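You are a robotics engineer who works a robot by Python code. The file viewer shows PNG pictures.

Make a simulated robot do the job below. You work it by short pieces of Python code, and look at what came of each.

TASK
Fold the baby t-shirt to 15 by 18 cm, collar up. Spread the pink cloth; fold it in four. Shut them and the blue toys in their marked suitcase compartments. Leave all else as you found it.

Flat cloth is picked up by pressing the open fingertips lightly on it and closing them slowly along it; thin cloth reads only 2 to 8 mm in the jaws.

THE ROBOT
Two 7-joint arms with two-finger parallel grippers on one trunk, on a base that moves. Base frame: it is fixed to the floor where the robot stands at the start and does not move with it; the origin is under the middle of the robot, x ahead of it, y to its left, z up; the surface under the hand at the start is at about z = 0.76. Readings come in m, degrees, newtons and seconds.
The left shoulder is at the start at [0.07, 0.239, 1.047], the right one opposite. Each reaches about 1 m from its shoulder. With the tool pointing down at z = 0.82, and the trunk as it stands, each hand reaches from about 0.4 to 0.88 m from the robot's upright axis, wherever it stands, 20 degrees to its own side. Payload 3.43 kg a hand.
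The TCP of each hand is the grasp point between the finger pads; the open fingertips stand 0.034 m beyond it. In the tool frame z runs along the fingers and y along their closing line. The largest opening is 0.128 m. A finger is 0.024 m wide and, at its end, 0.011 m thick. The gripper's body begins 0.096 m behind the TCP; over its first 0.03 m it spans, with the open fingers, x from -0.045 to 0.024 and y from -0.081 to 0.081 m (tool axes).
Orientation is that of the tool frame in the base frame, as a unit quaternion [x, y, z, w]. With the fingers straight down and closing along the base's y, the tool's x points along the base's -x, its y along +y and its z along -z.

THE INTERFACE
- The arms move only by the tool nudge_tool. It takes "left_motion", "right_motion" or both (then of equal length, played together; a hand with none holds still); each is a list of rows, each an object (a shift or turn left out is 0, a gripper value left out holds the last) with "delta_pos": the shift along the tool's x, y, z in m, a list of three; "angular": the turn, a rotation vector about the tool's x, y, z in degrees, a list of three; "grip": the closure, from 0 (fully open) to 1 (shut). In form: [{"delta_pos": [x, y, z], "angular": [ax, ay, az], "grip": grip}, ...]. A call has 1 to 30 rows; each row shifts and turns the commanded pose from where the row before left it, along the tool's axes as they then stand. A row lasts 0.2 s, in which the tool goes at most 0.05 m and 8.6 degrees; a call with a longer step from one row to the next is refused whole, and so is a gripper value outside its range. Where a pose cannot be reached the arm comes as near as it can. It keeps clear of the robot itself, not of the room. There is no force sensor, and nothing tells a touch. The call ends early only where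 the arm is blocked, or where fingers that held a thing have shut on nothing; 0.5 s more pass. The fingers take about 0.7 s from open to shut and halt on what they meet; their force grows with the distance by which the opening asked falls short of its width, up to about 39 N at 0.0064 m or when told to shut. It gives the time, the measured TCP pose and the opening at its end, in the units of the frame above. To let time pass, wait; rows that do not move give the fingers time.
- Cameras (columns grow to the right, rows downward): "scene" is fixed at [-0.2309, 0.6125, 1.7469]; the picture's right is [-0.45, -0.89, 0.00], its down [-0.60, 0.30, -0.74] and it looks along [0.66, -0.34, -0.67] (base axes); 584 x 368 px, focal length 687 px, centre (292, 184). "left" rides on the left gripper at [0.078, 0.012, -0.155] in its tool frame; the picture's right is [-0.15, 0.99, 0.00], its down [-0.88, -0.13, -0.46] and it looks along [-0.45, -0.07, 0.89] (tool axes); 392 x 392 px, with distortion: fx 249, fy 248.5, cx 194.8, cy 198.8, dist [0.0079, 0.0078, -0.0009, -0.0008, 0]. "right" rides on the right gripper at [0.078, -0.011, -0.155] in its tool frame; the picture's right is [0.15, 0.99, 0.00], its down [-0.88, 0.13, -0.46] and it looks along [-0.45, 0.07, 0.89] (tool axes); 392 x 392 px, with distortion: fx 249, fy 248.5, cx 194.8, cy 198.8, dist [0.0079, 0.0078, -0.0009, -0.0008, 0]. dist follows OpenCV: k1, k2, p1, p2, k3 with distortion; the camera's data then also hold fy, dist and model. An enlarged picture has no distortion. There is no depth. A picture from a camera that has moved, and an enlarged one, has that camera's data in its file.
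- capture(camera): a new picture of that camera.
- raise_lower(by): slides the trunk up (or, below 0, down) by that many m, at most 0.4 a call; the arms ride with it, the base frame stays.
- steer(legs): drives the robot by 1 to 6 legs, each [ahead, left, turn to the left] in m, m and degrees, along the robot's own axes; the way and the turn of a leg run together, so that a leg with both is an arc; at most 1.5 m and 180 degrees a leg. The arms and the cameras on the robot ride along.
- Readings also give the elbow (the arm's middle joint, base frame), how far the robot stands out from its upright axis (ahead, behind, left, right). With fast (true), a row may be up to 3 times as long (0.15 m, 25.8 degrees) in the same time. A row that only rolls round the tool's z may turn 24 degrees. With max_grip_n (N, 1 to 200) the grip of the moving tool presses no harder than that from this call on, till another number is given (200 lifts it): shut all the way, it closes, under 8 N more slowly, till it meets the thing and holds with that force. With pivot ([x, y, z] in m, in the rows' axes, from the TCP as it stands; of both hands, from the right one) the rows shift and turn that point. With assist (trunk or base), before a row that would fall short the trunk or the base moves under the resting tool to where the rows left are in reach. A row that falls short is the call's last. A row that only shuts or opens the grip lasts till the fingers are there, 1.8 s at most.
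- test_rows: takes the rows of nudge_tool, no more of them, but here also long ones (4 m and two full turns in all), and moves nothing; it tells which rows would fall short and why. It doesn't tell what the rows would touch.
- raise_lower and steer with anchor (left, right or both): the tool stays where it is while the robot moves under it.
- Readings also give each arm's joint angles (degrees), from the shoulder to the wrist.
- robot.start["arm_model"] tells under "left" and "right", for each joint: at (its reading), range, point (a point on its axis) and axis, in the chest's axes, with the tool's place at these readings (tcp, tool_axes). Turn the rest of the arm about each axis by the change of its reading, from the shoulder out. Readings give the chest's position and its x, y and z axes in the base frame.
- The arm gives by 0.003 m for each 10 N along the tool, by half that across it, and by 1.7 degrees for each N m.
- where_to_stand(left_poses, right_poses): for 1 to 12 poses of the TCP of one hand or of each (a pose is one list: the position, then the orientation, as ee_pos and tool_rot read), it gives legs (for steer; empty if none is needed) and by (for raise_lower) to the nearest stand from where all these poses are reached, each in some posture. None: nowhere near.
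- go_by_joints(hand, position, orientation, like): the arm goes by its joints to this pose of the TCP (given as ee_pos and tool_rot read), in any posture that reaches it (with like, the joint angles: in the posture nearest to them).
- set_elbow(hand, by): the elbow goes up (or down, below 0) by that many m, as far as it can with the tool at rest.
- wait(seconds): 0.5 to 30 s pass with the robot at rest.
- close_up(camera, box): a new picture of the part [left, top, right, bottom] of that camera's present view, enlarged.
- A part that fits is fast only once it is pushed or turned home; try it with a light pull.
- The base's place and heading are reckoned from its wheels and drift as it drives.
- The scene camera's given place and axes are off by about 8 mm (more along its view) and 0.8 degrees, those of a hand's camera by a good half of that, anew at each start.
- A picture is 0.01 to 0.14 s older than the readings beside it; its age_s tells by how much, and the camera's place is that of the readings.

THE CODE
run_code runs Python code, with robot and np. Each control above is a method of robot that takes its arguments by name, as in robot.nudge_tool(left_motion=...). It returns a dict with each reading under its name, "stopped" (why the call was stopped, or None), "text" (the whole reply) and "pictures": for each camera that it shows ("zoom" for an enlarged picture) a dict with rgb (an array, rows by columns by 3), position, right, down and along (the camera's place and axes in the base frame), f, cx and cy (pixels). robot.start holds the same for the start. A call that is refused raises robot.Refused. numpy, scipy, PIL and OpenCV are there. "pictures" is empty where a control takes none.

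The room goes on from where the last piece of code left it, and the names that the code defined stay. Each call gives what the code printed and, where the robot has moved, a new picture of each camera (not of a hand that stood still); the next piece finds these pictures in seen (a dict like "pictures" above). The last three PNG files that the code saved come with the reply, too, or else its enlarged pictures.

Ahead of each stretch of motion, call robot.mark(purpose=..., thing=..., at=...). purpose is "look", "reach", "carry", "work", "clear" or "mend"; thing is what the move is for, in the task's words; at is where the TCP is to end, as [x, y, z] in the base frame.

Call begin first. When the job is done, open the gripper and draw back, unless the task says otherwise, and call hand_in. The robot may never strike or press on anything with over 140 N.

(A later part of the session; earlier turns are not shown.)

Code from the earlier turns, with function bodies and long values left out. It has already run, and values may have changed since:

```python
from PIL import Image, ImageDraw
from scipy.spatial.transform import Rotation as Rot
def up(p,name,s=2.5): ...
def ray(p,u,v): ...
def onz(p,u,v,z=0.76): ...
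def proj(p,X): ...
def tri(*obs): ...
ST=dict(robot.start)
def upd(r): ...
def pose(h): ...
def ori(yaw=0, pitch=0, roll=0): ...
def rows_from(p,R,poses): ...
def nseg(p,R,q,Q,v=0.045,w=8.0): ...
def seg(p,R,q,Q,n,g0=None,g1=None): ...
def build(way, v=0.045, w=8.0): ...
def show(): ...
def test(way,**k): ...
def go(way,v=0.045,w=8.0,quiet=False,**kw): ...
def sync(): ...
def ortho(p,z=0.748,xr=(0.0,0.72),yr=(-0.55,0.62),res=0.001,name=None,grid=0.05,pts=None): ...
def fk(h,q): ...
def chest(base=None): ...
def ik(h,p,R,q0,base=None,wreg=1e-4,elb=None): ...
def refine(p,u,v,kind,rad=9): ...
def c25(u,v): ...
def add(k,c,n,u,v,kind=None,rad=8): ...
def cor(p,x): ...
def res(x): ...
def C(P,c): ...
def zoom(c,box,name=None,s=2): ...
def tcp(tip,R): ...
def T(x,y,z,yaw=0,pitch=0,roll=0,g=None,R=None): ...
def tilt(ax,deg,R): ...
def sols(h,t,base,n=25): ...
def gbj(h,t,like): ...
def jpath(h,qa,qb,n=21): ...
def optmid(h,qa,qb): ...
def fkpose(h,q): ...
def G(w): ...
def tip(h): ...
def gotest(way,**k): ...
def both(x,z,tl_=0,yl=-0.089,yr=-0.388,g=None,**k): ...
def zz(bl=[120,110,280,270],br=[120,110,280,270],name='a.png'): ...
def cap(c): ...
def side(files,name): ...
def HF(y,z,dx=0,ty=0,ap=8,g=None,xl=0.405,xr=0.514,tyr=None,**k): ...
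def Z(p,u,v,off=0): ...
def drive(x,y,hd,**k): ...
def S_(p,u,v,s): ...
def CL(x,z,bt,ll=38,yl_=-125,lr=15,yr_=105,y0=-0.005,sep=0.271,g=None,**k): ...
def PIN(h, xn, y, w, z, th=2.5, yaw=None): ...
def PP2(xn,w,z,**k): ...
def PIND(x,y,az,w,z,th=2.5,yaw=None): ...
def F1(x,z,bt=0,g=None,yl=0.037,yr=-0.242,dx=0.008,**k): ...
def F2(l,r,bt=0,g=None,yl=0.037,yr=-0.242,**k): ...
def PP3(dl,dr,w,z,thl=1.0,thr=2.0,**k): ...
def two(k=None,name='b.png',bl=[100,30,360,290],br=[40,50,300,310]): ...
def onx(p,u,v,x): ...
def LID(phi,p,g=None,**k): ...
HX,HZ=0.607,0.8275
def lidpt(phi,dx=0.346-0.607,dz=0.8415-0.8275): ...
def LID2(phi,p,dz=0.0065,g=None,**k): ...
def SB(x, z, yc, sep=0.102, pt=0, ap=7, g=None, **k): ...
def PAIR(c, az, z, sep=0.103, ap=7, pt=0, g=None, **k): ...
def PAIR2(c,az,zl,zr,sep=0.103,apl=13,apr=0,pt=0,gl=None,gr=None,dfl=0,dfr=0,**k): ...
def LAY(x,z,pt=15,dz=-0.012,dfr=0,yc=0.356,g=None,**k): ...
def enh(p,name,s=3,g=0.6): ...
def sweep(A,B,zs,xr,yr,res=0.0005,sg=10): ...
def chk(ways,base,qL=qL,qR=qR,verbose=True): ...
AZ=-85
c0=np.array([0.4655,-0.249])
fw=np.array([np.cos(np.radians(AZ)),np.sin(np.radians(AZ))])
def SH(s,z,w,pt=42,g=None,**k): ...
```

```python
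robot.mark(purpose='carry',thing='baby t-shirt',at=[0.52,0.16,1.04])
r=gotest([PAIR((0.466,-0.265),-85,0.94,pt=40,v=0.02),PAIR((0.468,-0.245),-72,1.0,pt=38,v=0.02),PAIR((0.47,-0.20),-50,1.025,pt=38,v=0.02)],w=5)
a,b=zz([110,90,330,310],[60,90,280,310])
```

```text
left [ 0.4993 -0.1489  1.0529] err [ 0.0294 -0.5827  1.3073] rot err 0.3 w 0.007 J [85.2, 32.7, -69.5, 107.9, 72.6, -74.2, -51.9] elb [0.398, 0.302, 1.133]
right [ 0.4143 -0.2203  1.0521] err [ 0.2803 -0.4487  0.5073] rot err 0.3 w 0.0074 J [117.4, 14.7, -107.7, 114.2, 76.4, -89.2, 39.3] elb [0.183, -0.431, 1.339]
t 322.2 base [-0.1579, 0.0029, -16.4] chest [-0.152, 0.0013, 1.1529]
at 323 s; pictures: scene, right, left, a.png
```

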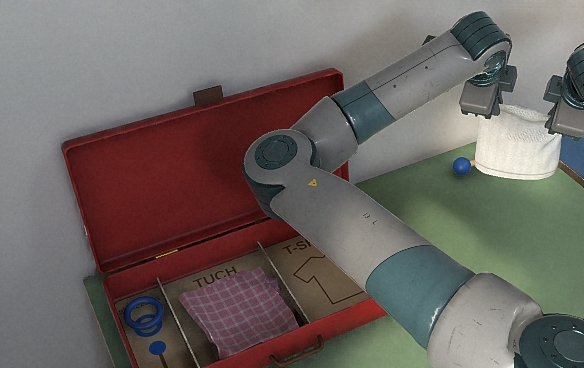

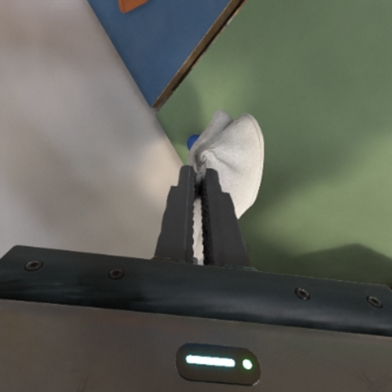

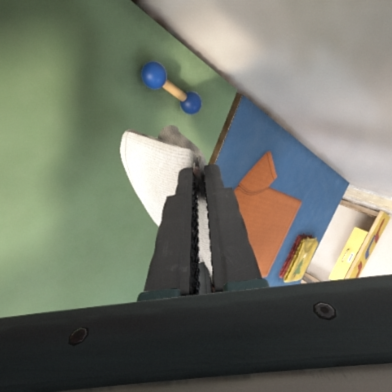

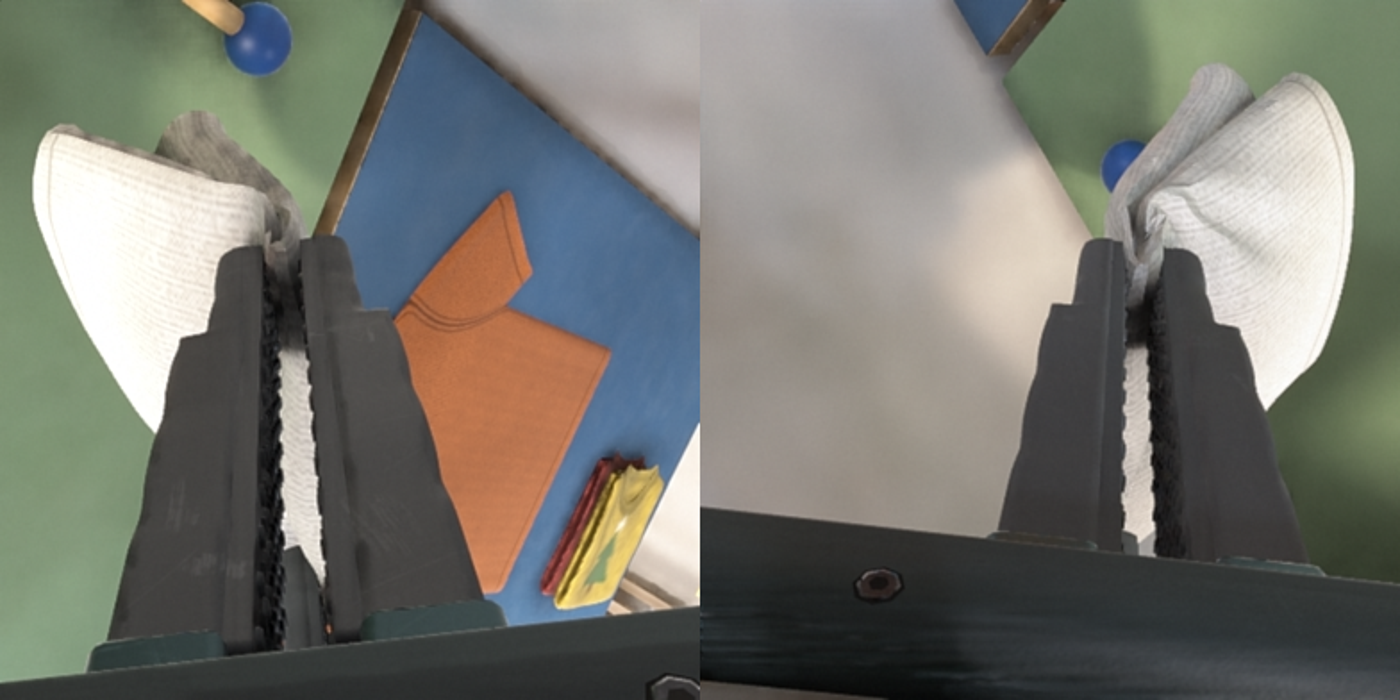

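```python
s=zoom('scene',[460,90,580,200],'z1.png',2)
print(s['rgb'].shape)
a2=zoom('left',[110,110,230,230]); b2=zoom('right',[170,100,290,220])
Image.fromarray(np.hstack([a2['rgb'],b2['rgb']])).resize((1400,700),Image.BICUBIC).save('a.png')
print(tip('left'),tip('right'))
```

```text
(368, 584, 3)
[ 0.5095 -0.1676  1.0264] [ 0.4307 -0.2336  1.0255]
at 327 s; pictures: z1.png, a.png
```

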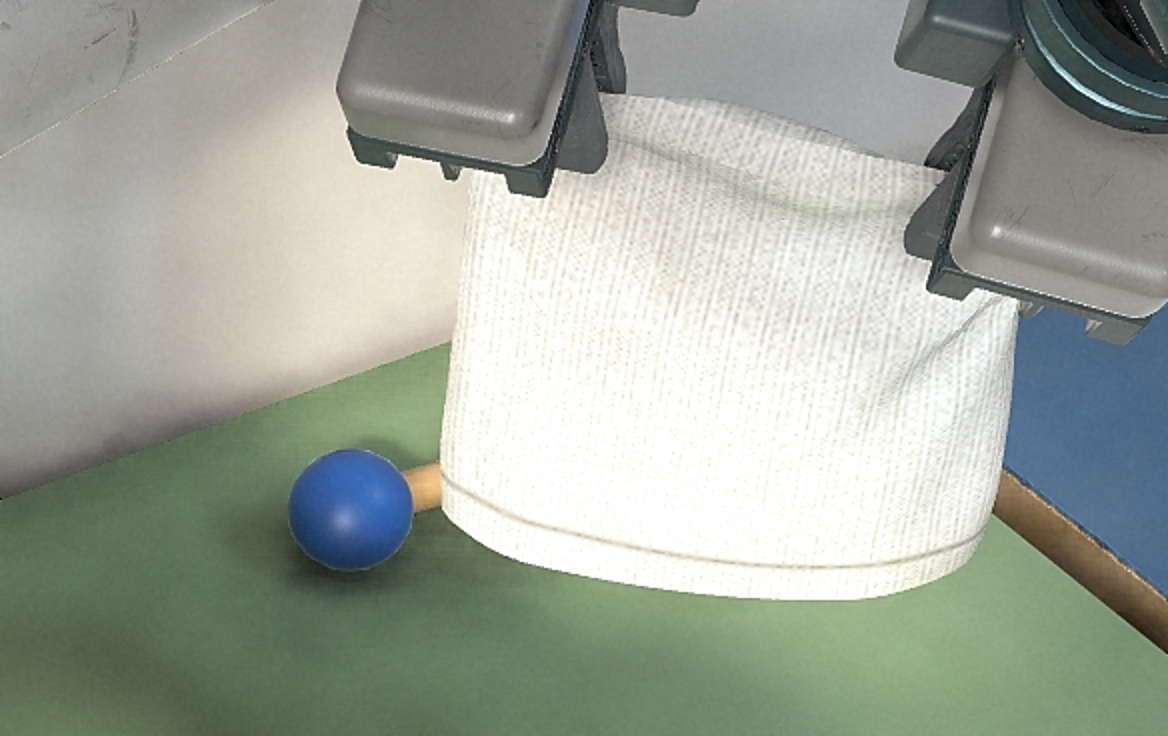

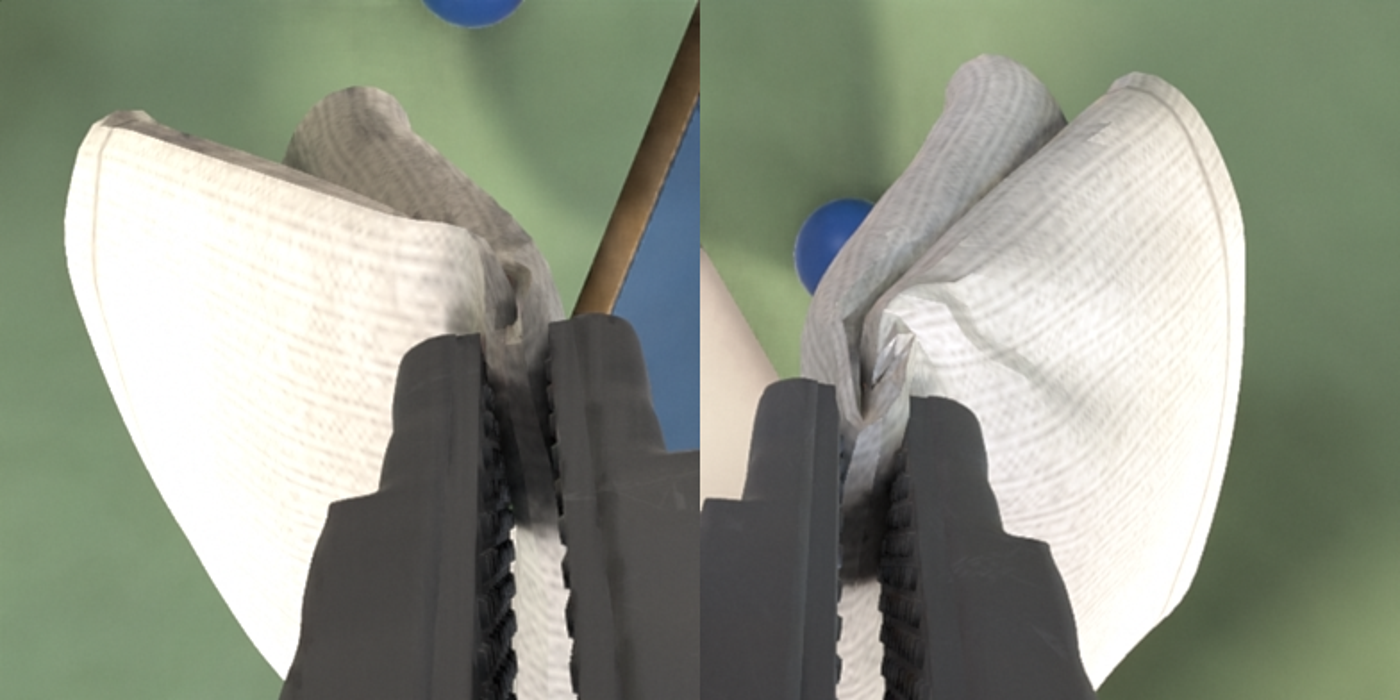

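```python
Sx=lambda u,v:(s,(u+.5)/2-.5,(v+.5)/2-.5)
def rel(P,az=-50,c=(0.47,-0.20,1.026)): return Rot.from_euler('z',-az,degrees=True).apply(np.array(P)-np.array(c))
for o in [tri(Sx(442,476),Z(a2,112,124)),tri(Sx(985,533),Z(b2,1125,88,700))]: print(o,rel(o[0]))
# collar ends by their length
for p_,uv,off in((a2,(355,88),0),(b2,(985,56),700)):
    for z in (0.87,0.88,0.89): print(z,rel(onz(*Z(p_,*uv,off),z)))
for uv in [(1246,260),(1215,480)]:
    print('hem',rel(onz(*Z(b2,*uv,700),0.895)))
```

```text
(array([ 0.5244, -0.1751,  0.884 ]), [0.0009, 0.0009]) [ 0.0159  0.0577 -0.142 ]
(array([ 0.4238, -0.2785,  0.9038]), [0.0046, 0.0046]) [ 0.0304 -0.0858 -0.1222]
0.87 [ 0.081   0.0423 -0.156 ]
0.88 [ 0.075   0.0458 -0.146 ]
0.89 [ 0.069   0.0494 -0.136 ]
0.87 [ 0.0878 -0.0694 -0.156 ]
0.88 [ 0.0817 -0.0722 -0.146 ]
0.89 [ 0.0755 -0.0749 -0.136 ]
hem [ 0.0012 -0.0542 -0.131 ]
hem [-0.007  -0.0053 -0.131 ]
at 327 s; pictures: none, as the robot has not moved
```

```python
drive(-0.155,0.0,12); print(tip('left'),tip('right'))
gotest([PAIR((0.50,0.165),0,1.0,pt=45,v=0.015)],w=5)
a,b=zz([70,20,370,320],[20,20,320,320])
l=cap('left'); r=cap('right')
ortho(l,0.789,(0.34,0.66),(0.02,0.32),0.0005,'o1.png',0.02); ortho(r,0.826,(0.34,0.66),(0.02,0.32),0.0005,'o2.png',0.02); side(['o1.png','o2.png'],'o.png')
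```

```text
[0.5125 0.1684 1.0258] [0.4753 0.0725 1.025 ]
left [0.476  0.2208 1.0244] err [-0.1376  0.1564  0.5376] rot err 0.1 w 0.0067 J [81.0, 36.0, -71.7, 120.5, 50.9, -81.4, -24.0] elb [0.171, 0.546, 1.107]
right [0.4762 0.1098 1.0236] err [ 0.0624  0.4436 -0.2624] rot err 0.3 w 0.0074 J [113.9, 16.6, -111.3, 118.1, 58.6, -79.1, 27.5] elb [0.3631, -0.23, 1.312]
t 334.9 base [-0.1553, -0.0066, 12.2] chest [-0.1493, 0.0009, 1.1529]
at 336 s; pictures: scene, right, left, a.png, o.png
```

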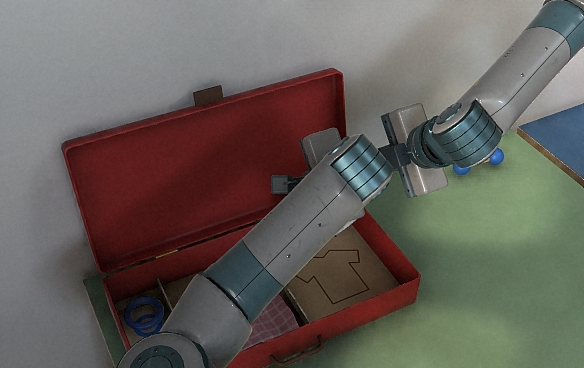

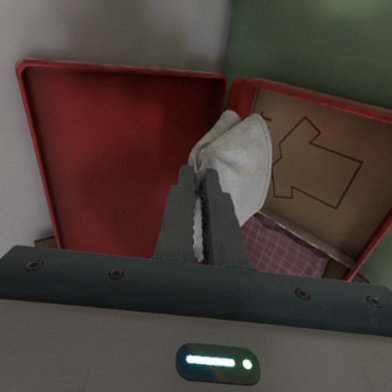

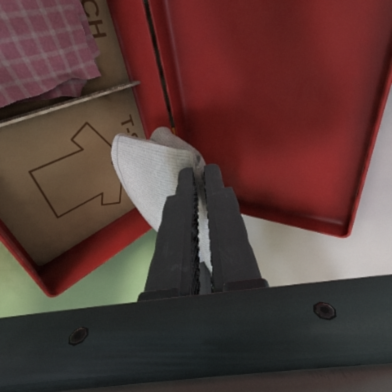

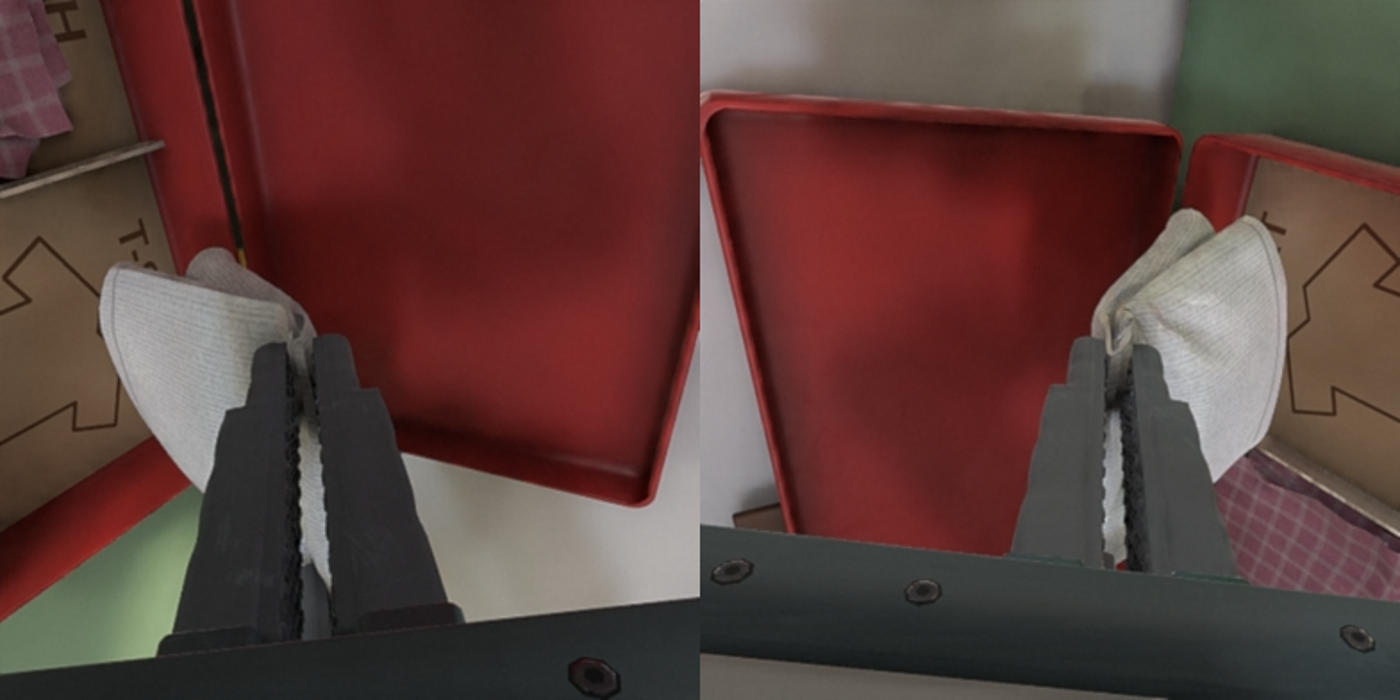

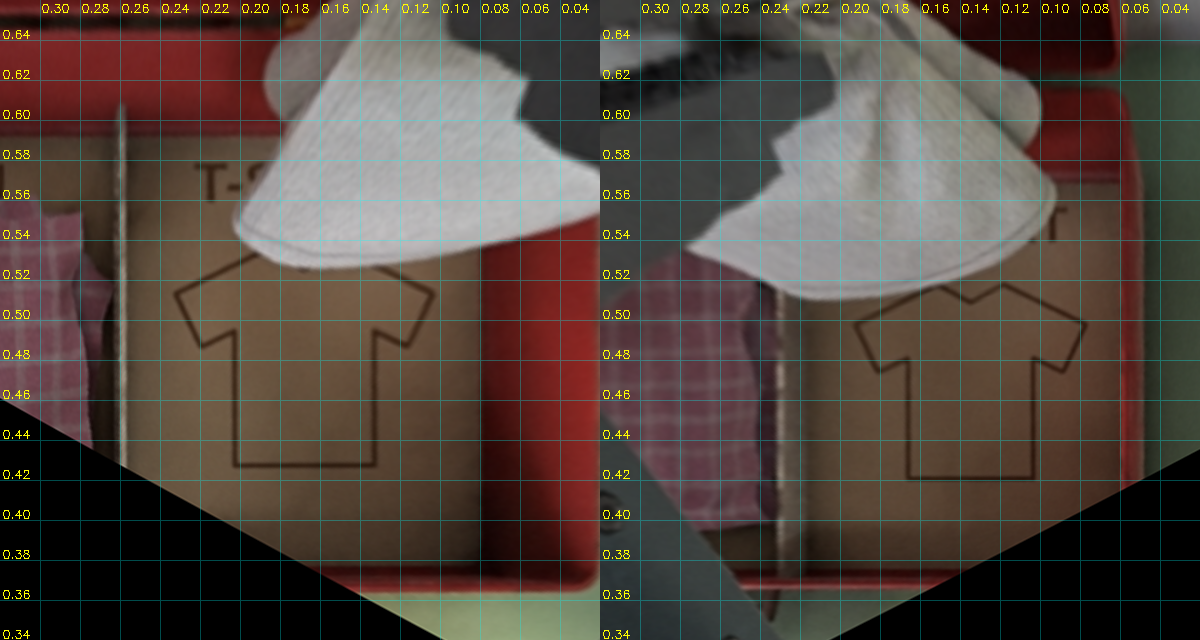

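```python
for nm,o,z in [('hemL',Z(a,118,266),0.862),('hemL mid',Z(a,102,320),0.862),('hemR',Z(b,1248,218,700),0.875),('hemR mid',Z(b,1286,320,700),0.865),('hemR->left corner',Z(b,1258,445,700),0.862),('shL',Z(a,212,250),0.855),('shR',Z(b,1187,210,700),0.855)]:
    print(nm,onz(*o,z))
print(tri(Z(a,118,266),Z(b,1258,445,700)))
```

```text
hemL [0.5176 0.225  0.862 ]
hemL mid [0.5003 0.2039 0.862 ]
hemR [0.5357 0.0808 0.875 ]
hemR mid [0.5038 0.1249 0.865 ]
hemR->left corner [0.4967 0.2035 0.862 ]
shL [0.5789 0.2102 0.855 ]
shR [0.5884 0.0934 0.855 ]
(array([0.5155, 0.2197, 0.8436]), [0.0101, 0.0101])
at 336 s; pictures: none, as the robot has not moved
```

```python
gotest([PAIR((0.508,0.168),0,0.945,pt=48,v=0.018),PAIR((0.545,0.168),0,0.92,pt=50,v=0.012),PAIR((0.54,0.168),0,0.903,pt=50,v=0.01)],w=5)
a,b=zz([90,80,270,260],[140,70,320,250])
```

```text
left [0.5138 0.2238 0.9246] err [-0.3486  0.1564 -0.0919] rot err 0.2 w 0.0067 J [70.0, 35.5, -76.0, 115.1, 33.7, -70.2, -24.4] elb [0.158, 0.539, 1.036]
right [0.5142 0.113  0.9249] err [0.0514 0.6436 0.2081] rot err 0.3 w 0.0074 J [103.9, 14.1, -119.4, 113.3, 41.6, -77.8, 33.2] elb [0.385, -0.208, 1.24]
t 338.0 base [-0.1553, -0.0066, 12.2] chest [-0.1491, 0.0011, 1.1531]
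at 338 s; pictures: scene, right, left, a.png
```

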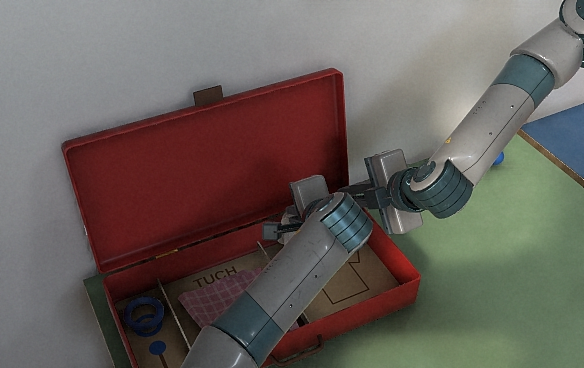

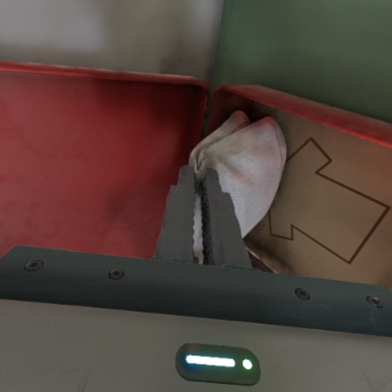

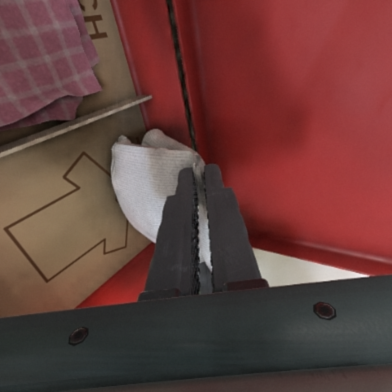

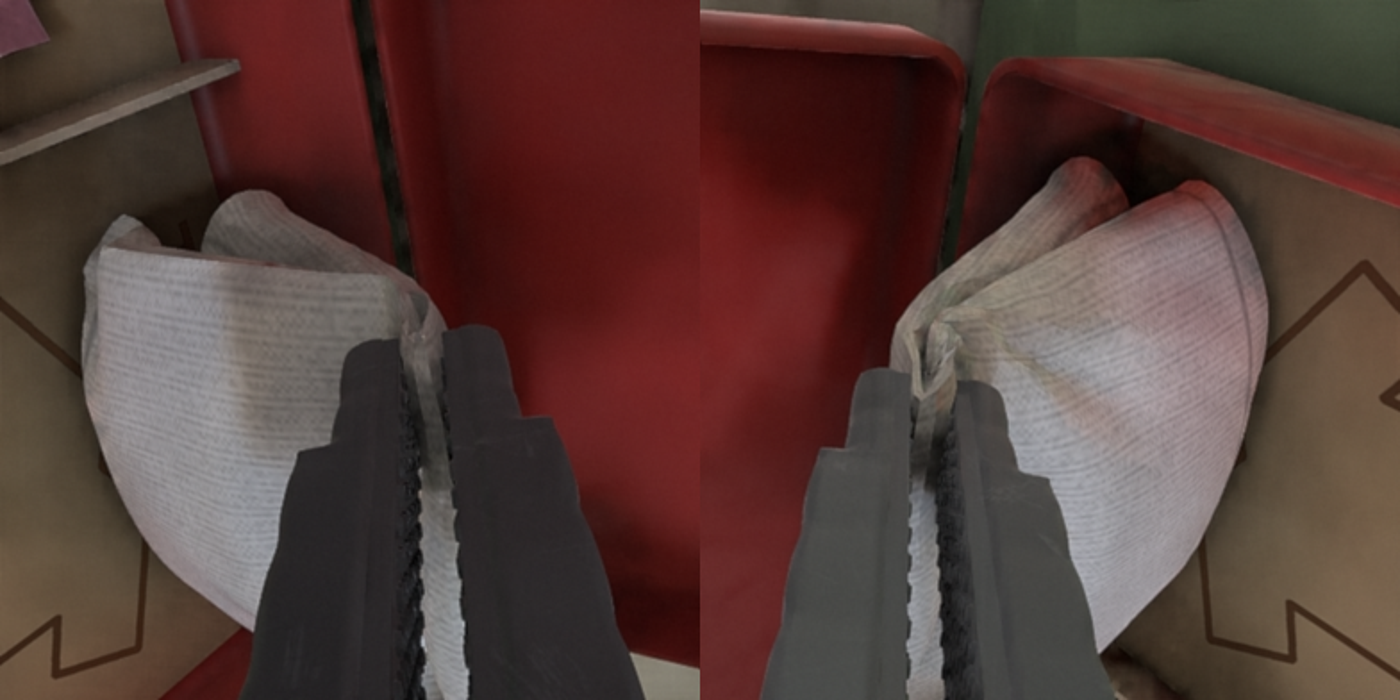

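```python
gotest([PAIR((0.505,0.168),0,0.893,pt=48,v=0.014),PAIR((0.47,0.168),0,0.866,pt=44,v=0.014),PAIR((0.443,0.167),0,0.832,pt=38,v=0.014),PAIR((0.428,0.166),0,0.808,pt=33,v=0.012)],w=5)
a,b=zz([130,70,310,250],[90,60,270,240])
```

```text
left [0.4092 0.2222 0.8371] err [-0.4203  0.5564  0.7977] rot err 0.2 w 0.0067 J [65.5, 38.7, -78.3, 123.5, 43.3, -78.4, -21.2] elb [0.131, 0.553, 1.005]
right [0.4098 0.1104 0.8362] err [ 0.1797  0.0436 -0.1023] rot err 0.4 w 0.0074 J [96.9, 13.4, -117.0, 119.7, 49.4, -77.5, 37.8] elb [0.392, -0.201, 1.182]
t 341.5 base [-0.1553, -0.0066, 12.2] chest [-0.1495, 0.001, 1.1453]
at 341 s; pictures: scene, right, left, a.png
```

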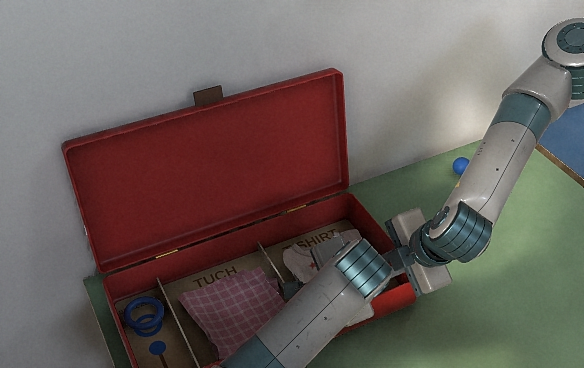

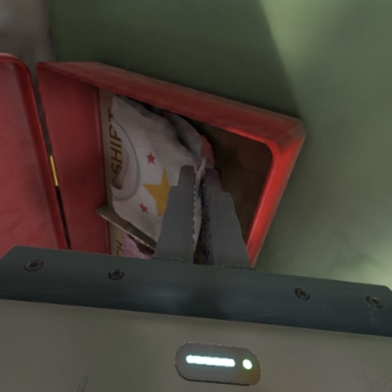

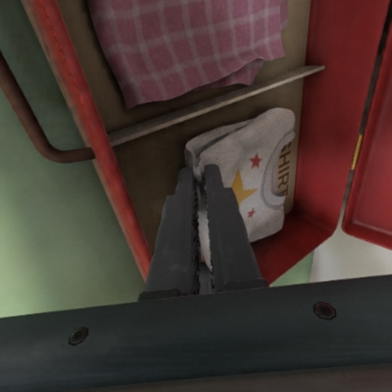

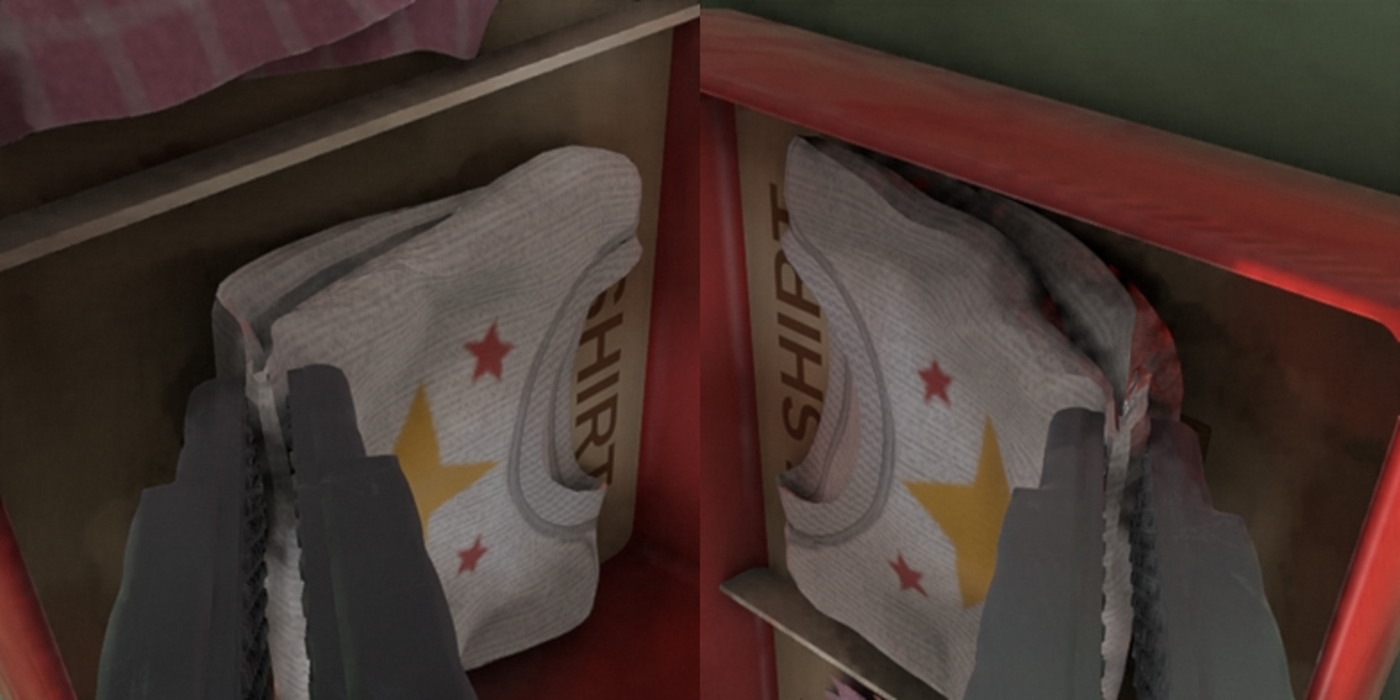

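```python
ortho(a,0.778,(0.36,0.62),(0.04,0.28),0.0004,'o1.png',0.02); ortho(b,0.778,(0.36,0.62),(0.04,0.28),0.0004,'o2.png',0.02); side(['o1.png','o2.png'],'o.png')
a2=zoom('left',[175,95,275,195]); b2=zoom('right',[130,85,230,185]); enh(a2,'e1.png',2); enh(b2,'e2.png',2); side(['e1.png','e2.png'],'e.png')
```

```text
at 341 s; pictures: o.png, e.png
```

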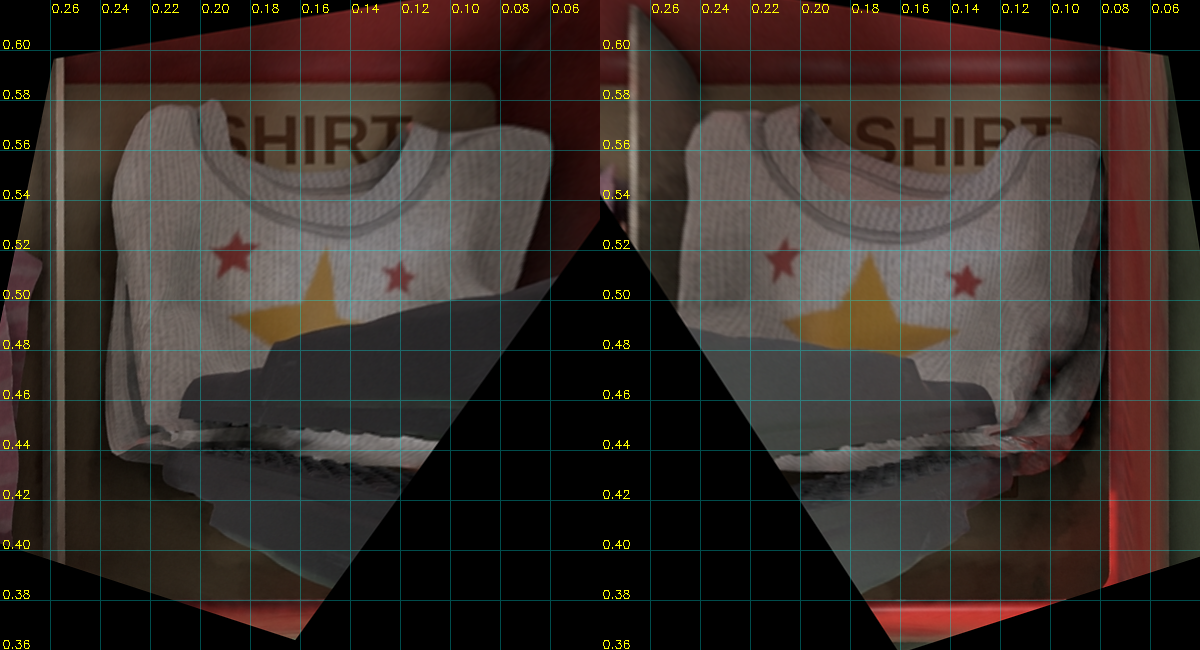

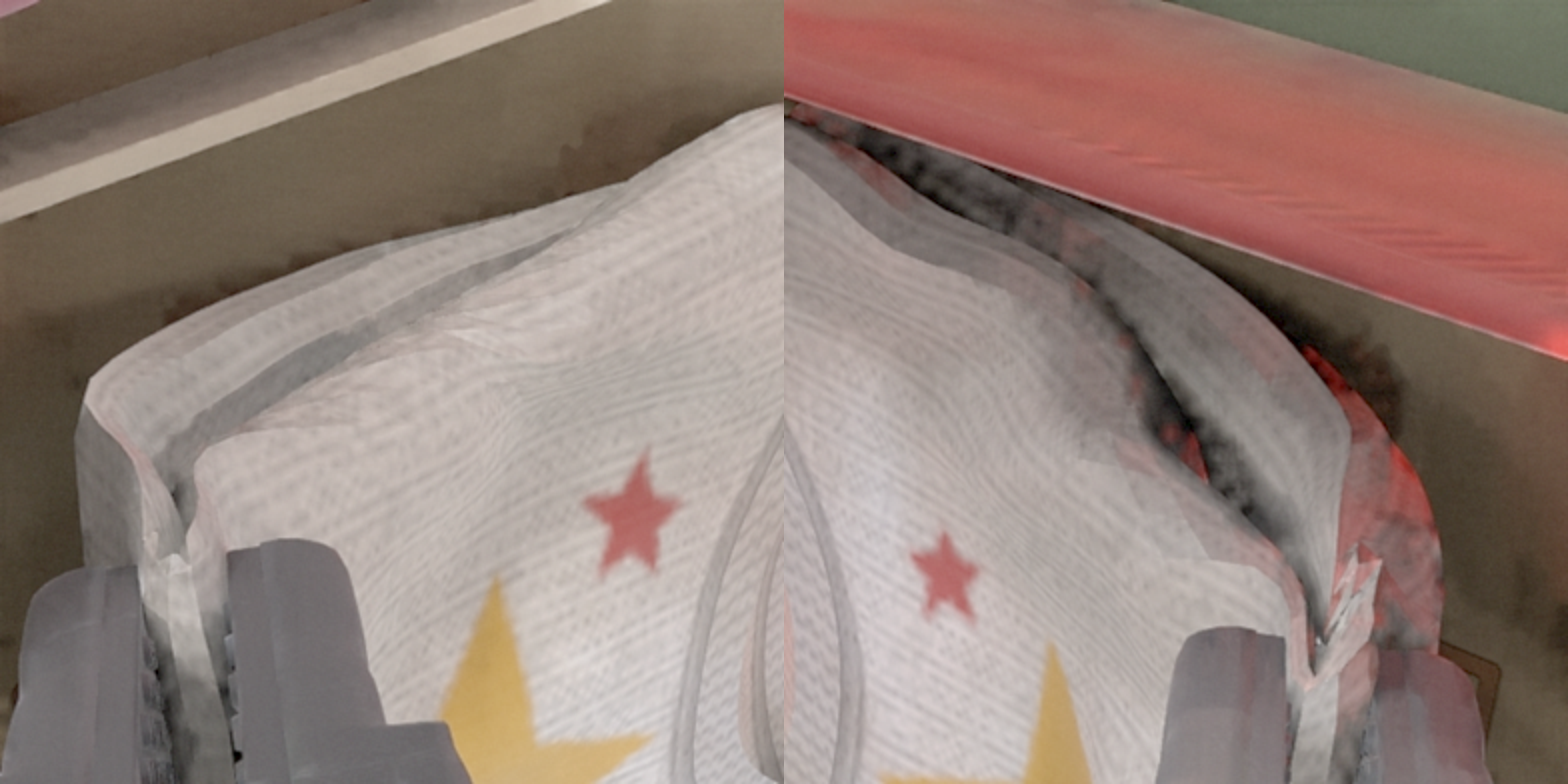

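```python
c22,s22=np.cos(np.radians(22)),np.sin(np.radians(22))
gotest([PAIR((0.4205,0.166),0,0.785,pt=22,v=0.008)],w=4)
robot.mark(purpose='clear',thing='baby t-shirt',at=[0.39,0.166,0.92])
x1,z1=0.4205+0.0135*c22,0.785+0.0135*s22
gotest([PAIR((x1,0.166),0,z1,pt=22,g=G(0.034),n=3),PAIR((x1,0.166),0,z1,pt=22,n=2),PAIR((x1-0.06*s22,0.166),0,z1+0.06*c22,pt=22,v=0.015),PAIR((0.40,0.166),0,0.895,pt=15,g=G(0.04),v=0.025)])
a,b=zz([140,60,330,250],[80,60,270,250])
ortho(a,0.78,(0.36,0.62),(0.04,0.28),0.0004,'o1.png',0.02); ortho(b,0.78,(0.36,0.62),(0.04,0.28),0.0004,'o2.png',0.02); side(['o1.png','o2.png'],'o.png')
```

```text
left [0.4076 0.2222 0.8171] err [-0.2583  0.5564  0.8107] rot err 0.2 w 0.0067 J [68.0, 36.5, -79.4, 116.5, 55.9, -79.6, -25.2] elb [0.148, 0.543, 1.016]
right [0.4085 0.1106 0.8168] err [0.6417 0.2436 0.5107] rot err 0.3 w 0.0074 J [96.2, 15.5, -115.7, 114.3, 60.6, -68.7, 29.0] elb [0.393, -0.217, 1.178]
t 342.5 base [-0.1553, -0.0066, 12.2] chest [-0.1492, 0.0008, 1.1461]
left [0.3914 0.2218 0.9278] err [0.1343 0.1564 0.2033] rot err 0.1 w 0.04 J [78.4, 35.3, -73.2, 117.0, 74.8, -90.8, -24.6] elb [0.172, 0.541, 1.082]
right [0.3913 0.1111 0.928 ] err [0.0343 0.7436 0.4033] rot err 0.2 w 0.0385 J [105.7, 18.4, -107.1, 115.5, 81.1, -71.1, 20.2] elb [0.381, -0.239, 1.25]
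t 346.1 base [-0.1553, -0.0066, 12.2] chest [-0.1492, 0.0009, 1.1465]
at 346 s; pictures: scene, right, left, a.png, o.png
```

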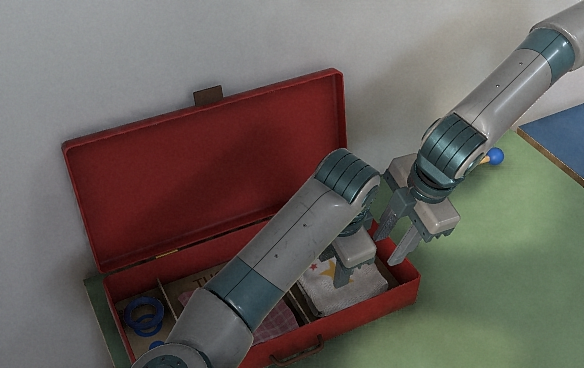

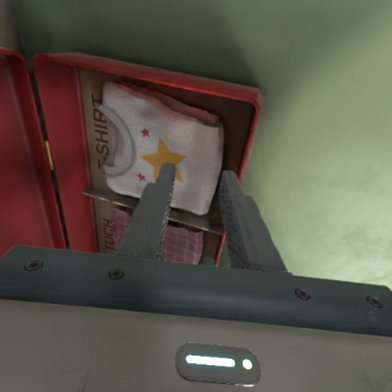

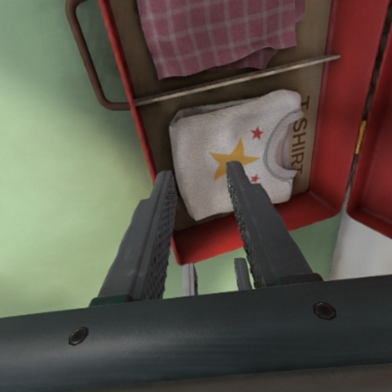

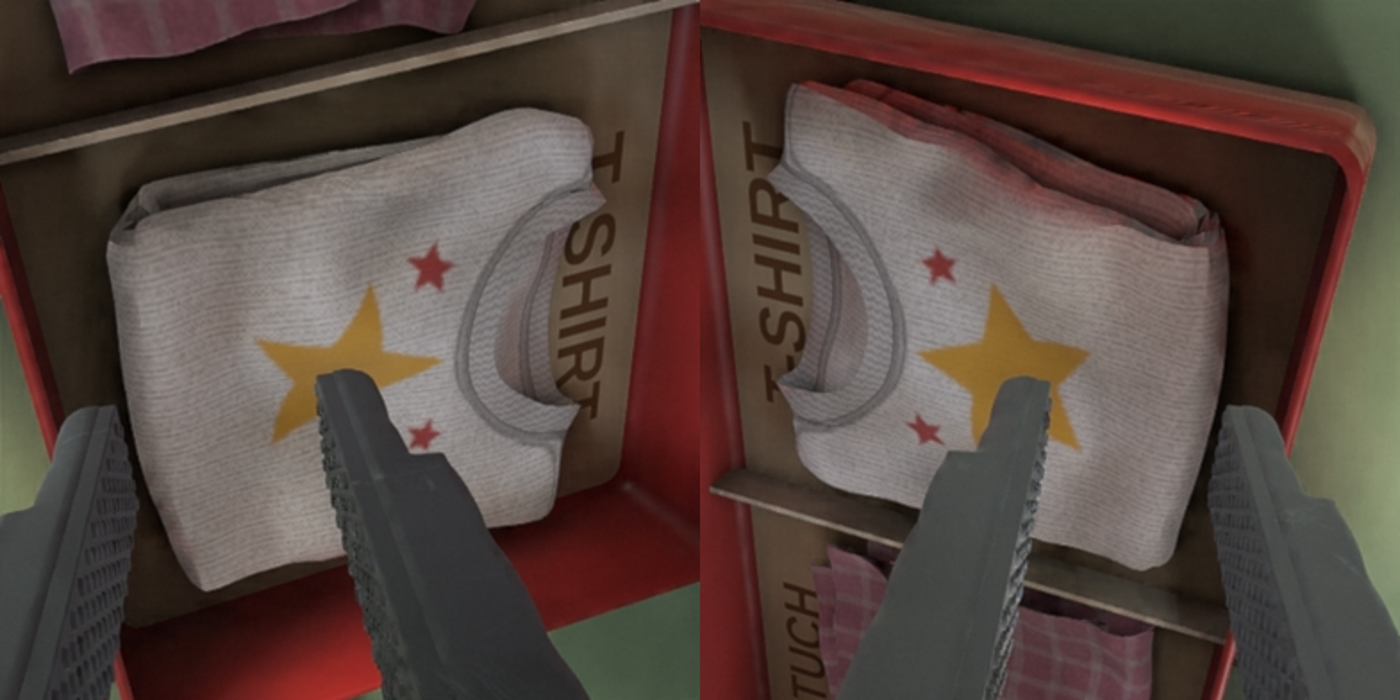

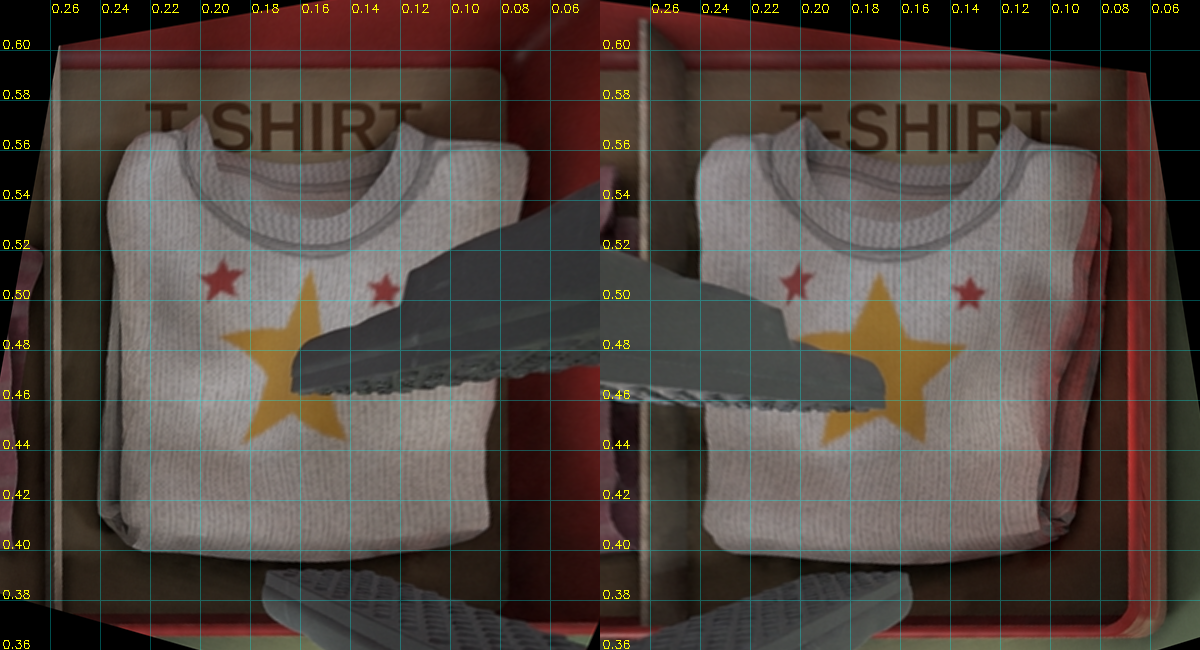

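```python
qL=ST['left_joint angles']; qR=ST['right_joint angles']
b0=(-0.1553,0.0,12.2,1.147)
Rpk=tilt('y',-22,ori(90))
chk([dict(right=T(0.616,-0.27,0.768,R=Rpk))],b0,qL,qR)
for base in [(-0.155,0.0,30,1.15),(-0.165,0.01,33,1.15),(-0.16,0.02,28,1.15)]:
    print(base)
    chk([dict(right=T(0.45,0.2,0.92,R=ori(130))),dict(right=T(0.445,0.504,0.88,R=tilt('x',20,ori(180)))),dict(right=T(0.445,0.504,0.775,R=tilt('x',20,ori(180))))],base,qL,qR)
    chk([dict(left=T(0.35,0.4,1.0,-40,25)),LID2(104,44),LID2(90,43),LID2(60,42),LID(30,45),LID(0,55)],base,qL,qR)
print(HX,HZ,lidpt(104))
```

```text
('r', [98, 54, -123, 95, 71, -51, -26], np.float64(0.1), [0.3, -0.49, 1.17], 24)
(-0.155, 0.0, 30, 1.15)
('r', [102, 28, -102, 95, 100, -83, -35], np.float64(0.1), [0.45, -0.14, 1.23], 32)
('r', [91, -3, -96, 50, 97, -66, -98], np.float64(0.1), [0.37, 0.08, 1.15], 20)
('r', [82, -4, -98, 46, 94, -60, -101], np.float64(0.0), [0.36, 0.09, 1.09], 19)
('l', [81, 36, -62, 102, 90, -88, -6], np.float64(0.0), [-0.01, 0.62, 1.11], 27)
('l', [93, -4, -70, 50, 62, -66, 24], np.float64(0.1), [0.19, 0.4, 1.19], 19)
('l', [93, 4, -70, 70, 61, -74, 34], np.float64(0.0), [0.16, 0.45, 1.18], 27)
('l', [89, 18, -70, 102, 60, -83, 51], np.float64(0.0), [0.1, 0.54, 1.15], 32)
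('l', [77, 28, -73, 126, 47, -84, 62], np.float64(0.0), [0.03, 0.58, 1.08], 18)
('l', [57, 35, -82, 133, 13, -74, 66], np.float64(0.0), [-0.05, 0.59, 0.96], 11)
(-0.165, 0.01, 33, 1.15)
('r', [103, 34, -103, 98, 100, -83, -35], np.float64(0.1), [0.45, -0.14, 1.23], 32)
('r', [91, 4, -96, 57, 96, -66, -95], np.float64(0.1), [0.38, 0.08, 1.16], 27)
('r', [83, 2, -99, 52, 93, -59, -97], np.float64(0.0), [0.38, 0.09, 1.1], 25)
('l', [82, 30, -63, 98, 89, -89, -7], np.float64(0.0), [-0.02, 0.61, 1.11], 26)
('l', [95, -12, -71, 39, 66, -63, 19], np.float64(0.1), [0.17, 0.37, 1.2], 11)
('l', [94, -2, -72, 63, 64, -71, 32], np.float64(0.0), [0.15, 0.44, 1.19], 21)
('l', [91, 13, -73, 97, 61, -80, 50], np.float64(0.0), [0.08, 0.53, 1.17], 35)
('l', [79, 23, -76, 122, 47, -82, 62], np.float64(0.0), [0.03, 0.58, 1.09], 22)
('l', [60, 30, -84, 129, 14, -74, 67], np.float64(0.0), [-0.05, 0.59, 0.96], 15)
(-0.16, 0.02, 28, 1.15)
('r', [102, 28, -102, 96, 100, -83, -37], np.float64(0.1), [0.44, -0.14, 1.23], 32)
('r', [91, -2, -95, 52, 97, -66, -98], np.float64(0.1), [0.37, 0.08, 1.15], 21)
('r', [82, -4, -98, 48, 94, -60, -101], np.float64(0.0), [0.36, 0.09, 1.09], 19)
('l', [81, 37, -63, 104, 90, -88, -2], np.float64(0.0), [-0.0, 0.64, 1.11], 27)
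('l', [93, -3, -70, 52, 61, -67, 27], np.float64(0.1), [0.19, 0.41, 1.18], 20)
('l', [92, 5, -70, 71, 60, -75, 37], np.float64(0.0), [0.17, 0.47, 1.18], 28)
('l', [89, 18, -70, 103, 59, -84, 53], np.float64(0.0), [0.11, 0.55, 1.16], 31)
('l', [78, 28, -74, 127, 46, -87, 65], np.float64(0.0), [0.05, 0.59, 1.08], 17)
('l', [58, 34, -84, 134, 12, -78, 70], np.float64(0.0), [-0.03, 0.6, 0.96], 10)
0.607 0.8275 (np.float64(0.6837257549193771), np.float64(1.0773602780196398))
at 346 s; pictures: none, as the robot has not moved
```

```python
robot.mark(purpose='reach',thing='blue rattle',at=[0.603,-0.272,0.80])
gotest([dict(right=T(0.47,-0.03,0.885,R=tilt('y',-18,ori(90))),left=T(0.37,0.28,0.935,R=tilt('y',-20,ori(-70)))),
        dict(right=T(0.592,-0.272,0.828,R=Rpk,g=G(0.045)),left=T(0.337,0.366,0.98,-48,20))])
r=cap('right'); b=zoom('right',[110,60,290,240],'a.png',2)
ortho(b,0.7795,(0.56,0.68),(-0.36,-0.18),0.0002,'o3.png',0.01)
```

```text
left [0.3288 0.3752 1.0115] err [-0.4189  0.5582 -0.4495] rot err 0.2 w 0.04 J [77.9, 58.3, -59.0, 118.3, 94.4, -90.9, -1.0] elb [0.033, 0.642, 1.111]
right [ 0.5793 -0.2723  0.8602] err [ 0.0366 -0.3     0.6757] rot err 0.2 w 0.0444 J [104.6, 58.6, -121.1, 103.6, 72.1, -58.6, -26.3] elb [0.276, -0.513, 1.193]
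t 349.6 base [-0.1553, -0.0066, 12.2] chest [-0.15, -0.0, 1.1471]
at 350 s; pictures: scene, right, left, a.png, o3.png
```

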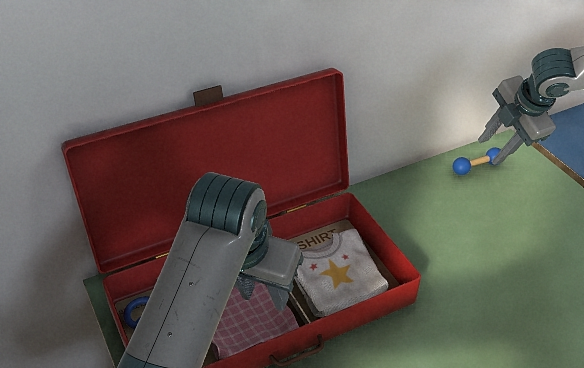

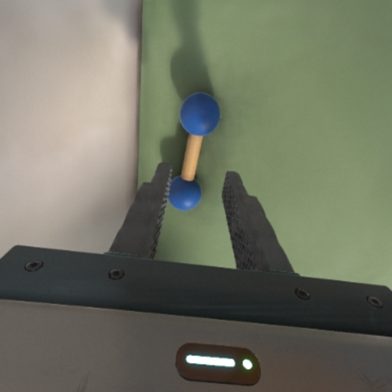

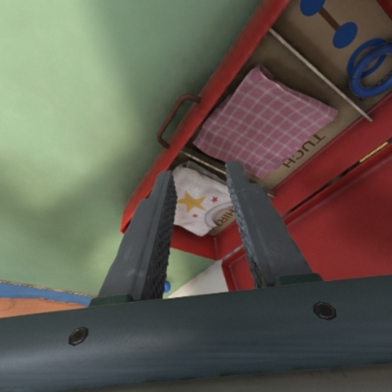

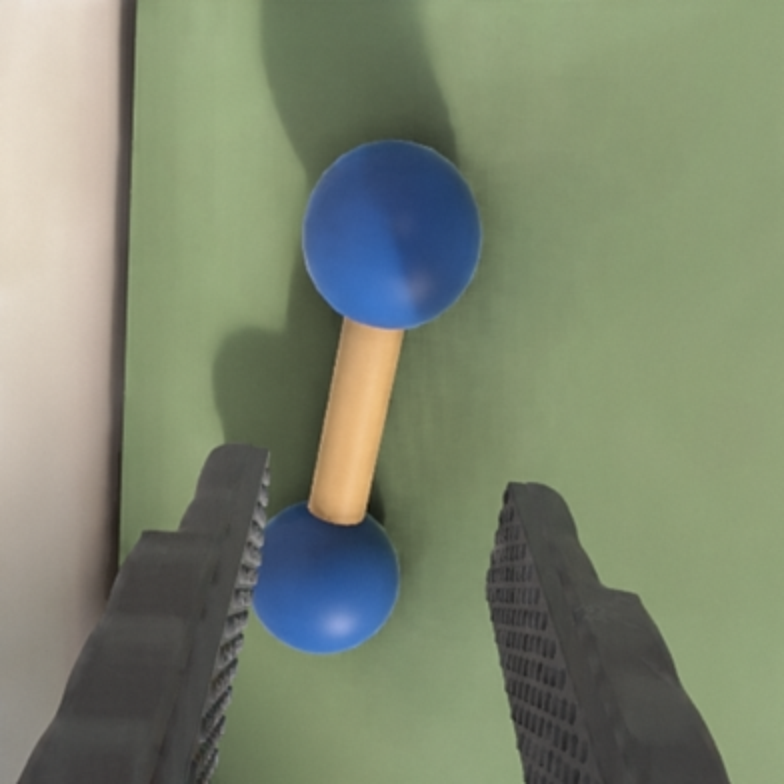

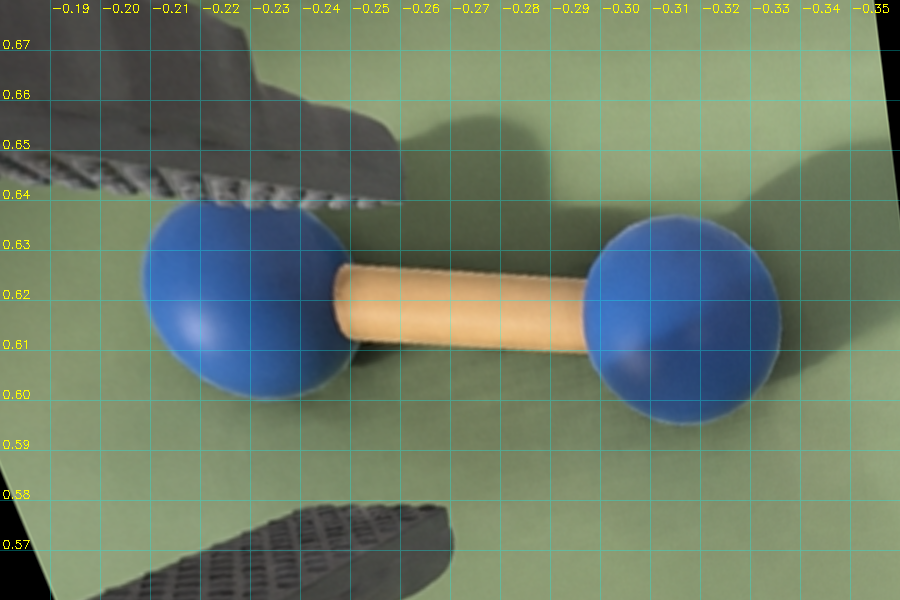

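```python
Rpk=Rot.from_euler('z',-3,degrees=True)*tilt('y',-22,ori(90)); ax=Rpk.apply([0,0,1]); bar=np.array([0.6178,-0.274,0.779])
gotest([dict(right=T(*(bar-0.02*ax),R=Rpk,g=G(0.034)),v=0.02),dict(right=T(*(bar+0.007*ax),R=Rpk),v=0.012)],quiet=True)
go([dict(right=T(*(bar+0.010*ax),R=Rpk,g=G(0.018)),n=2),dict(right=(None,None,1.0),n=1)],max_grip_n=18)
robot.mark(purpose='carry',thing='blue rattle',at=[0.445,0.504,0.81])
gotest([dict(right=T(0.60,-0.265,0.82,R=Rpk),v=0.02),dict(right=T(0.54,-0.17,0.90,R=tilt('y',-15,ori(105)))),dict(right=T(0.49,0.05,0.91,R=tilt('y',-5,ori(135))))])
b=zoom('right',[110,60,290,260],'a.png',2)
```

```text
left [0.3295 0.3753 1.0117] err [ 0.2811  0.6582 -0.2495] rot err 0.2 w 0.04 J [77.9, 58.2, -59.0, 118.2, 94.4, -91.0, -1.1] elb [0.033, 0.641, 1.111]
right [ 0.6094 -0.2731  0.8017] err [0.5782 0.4295 0.4476] rot err 0.2 w 0.0122 J [98.0, 53.9, -122.0, 95.0, 70.3, -53.1, -24.0] elb [0.302, -0.485, 1.168]
t 353.3 base [-0.1553, -0.0066, 12.2] chest [-0.1497, -0.0, 1.1468]
left [0.3295 0.3758 1.0117] err [ 0.2811  1.1582 -0.2495] rot err 0.2 w 0.04 J [77.9, 58.2, -59.0, 118.3, 94.4, -90.9, -1.0] elb [0.033, 0.641, 1.112]
right [0.4872 0.0507 0.9443] err [0.1633 0.7    0.4294] rot err 0.1 w 0.0122 J [107.9, 22.1, -111.1, 95.5, 100.3, -73.9, -53.3] elb [0.376, -0.268, 1.262]
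t 356.4 base [-0.1553, -0.0066, 12.2] chest [-0.1494, 0.0012, 1.1475]
at 356 s; pictures: scene, right, a.png
```

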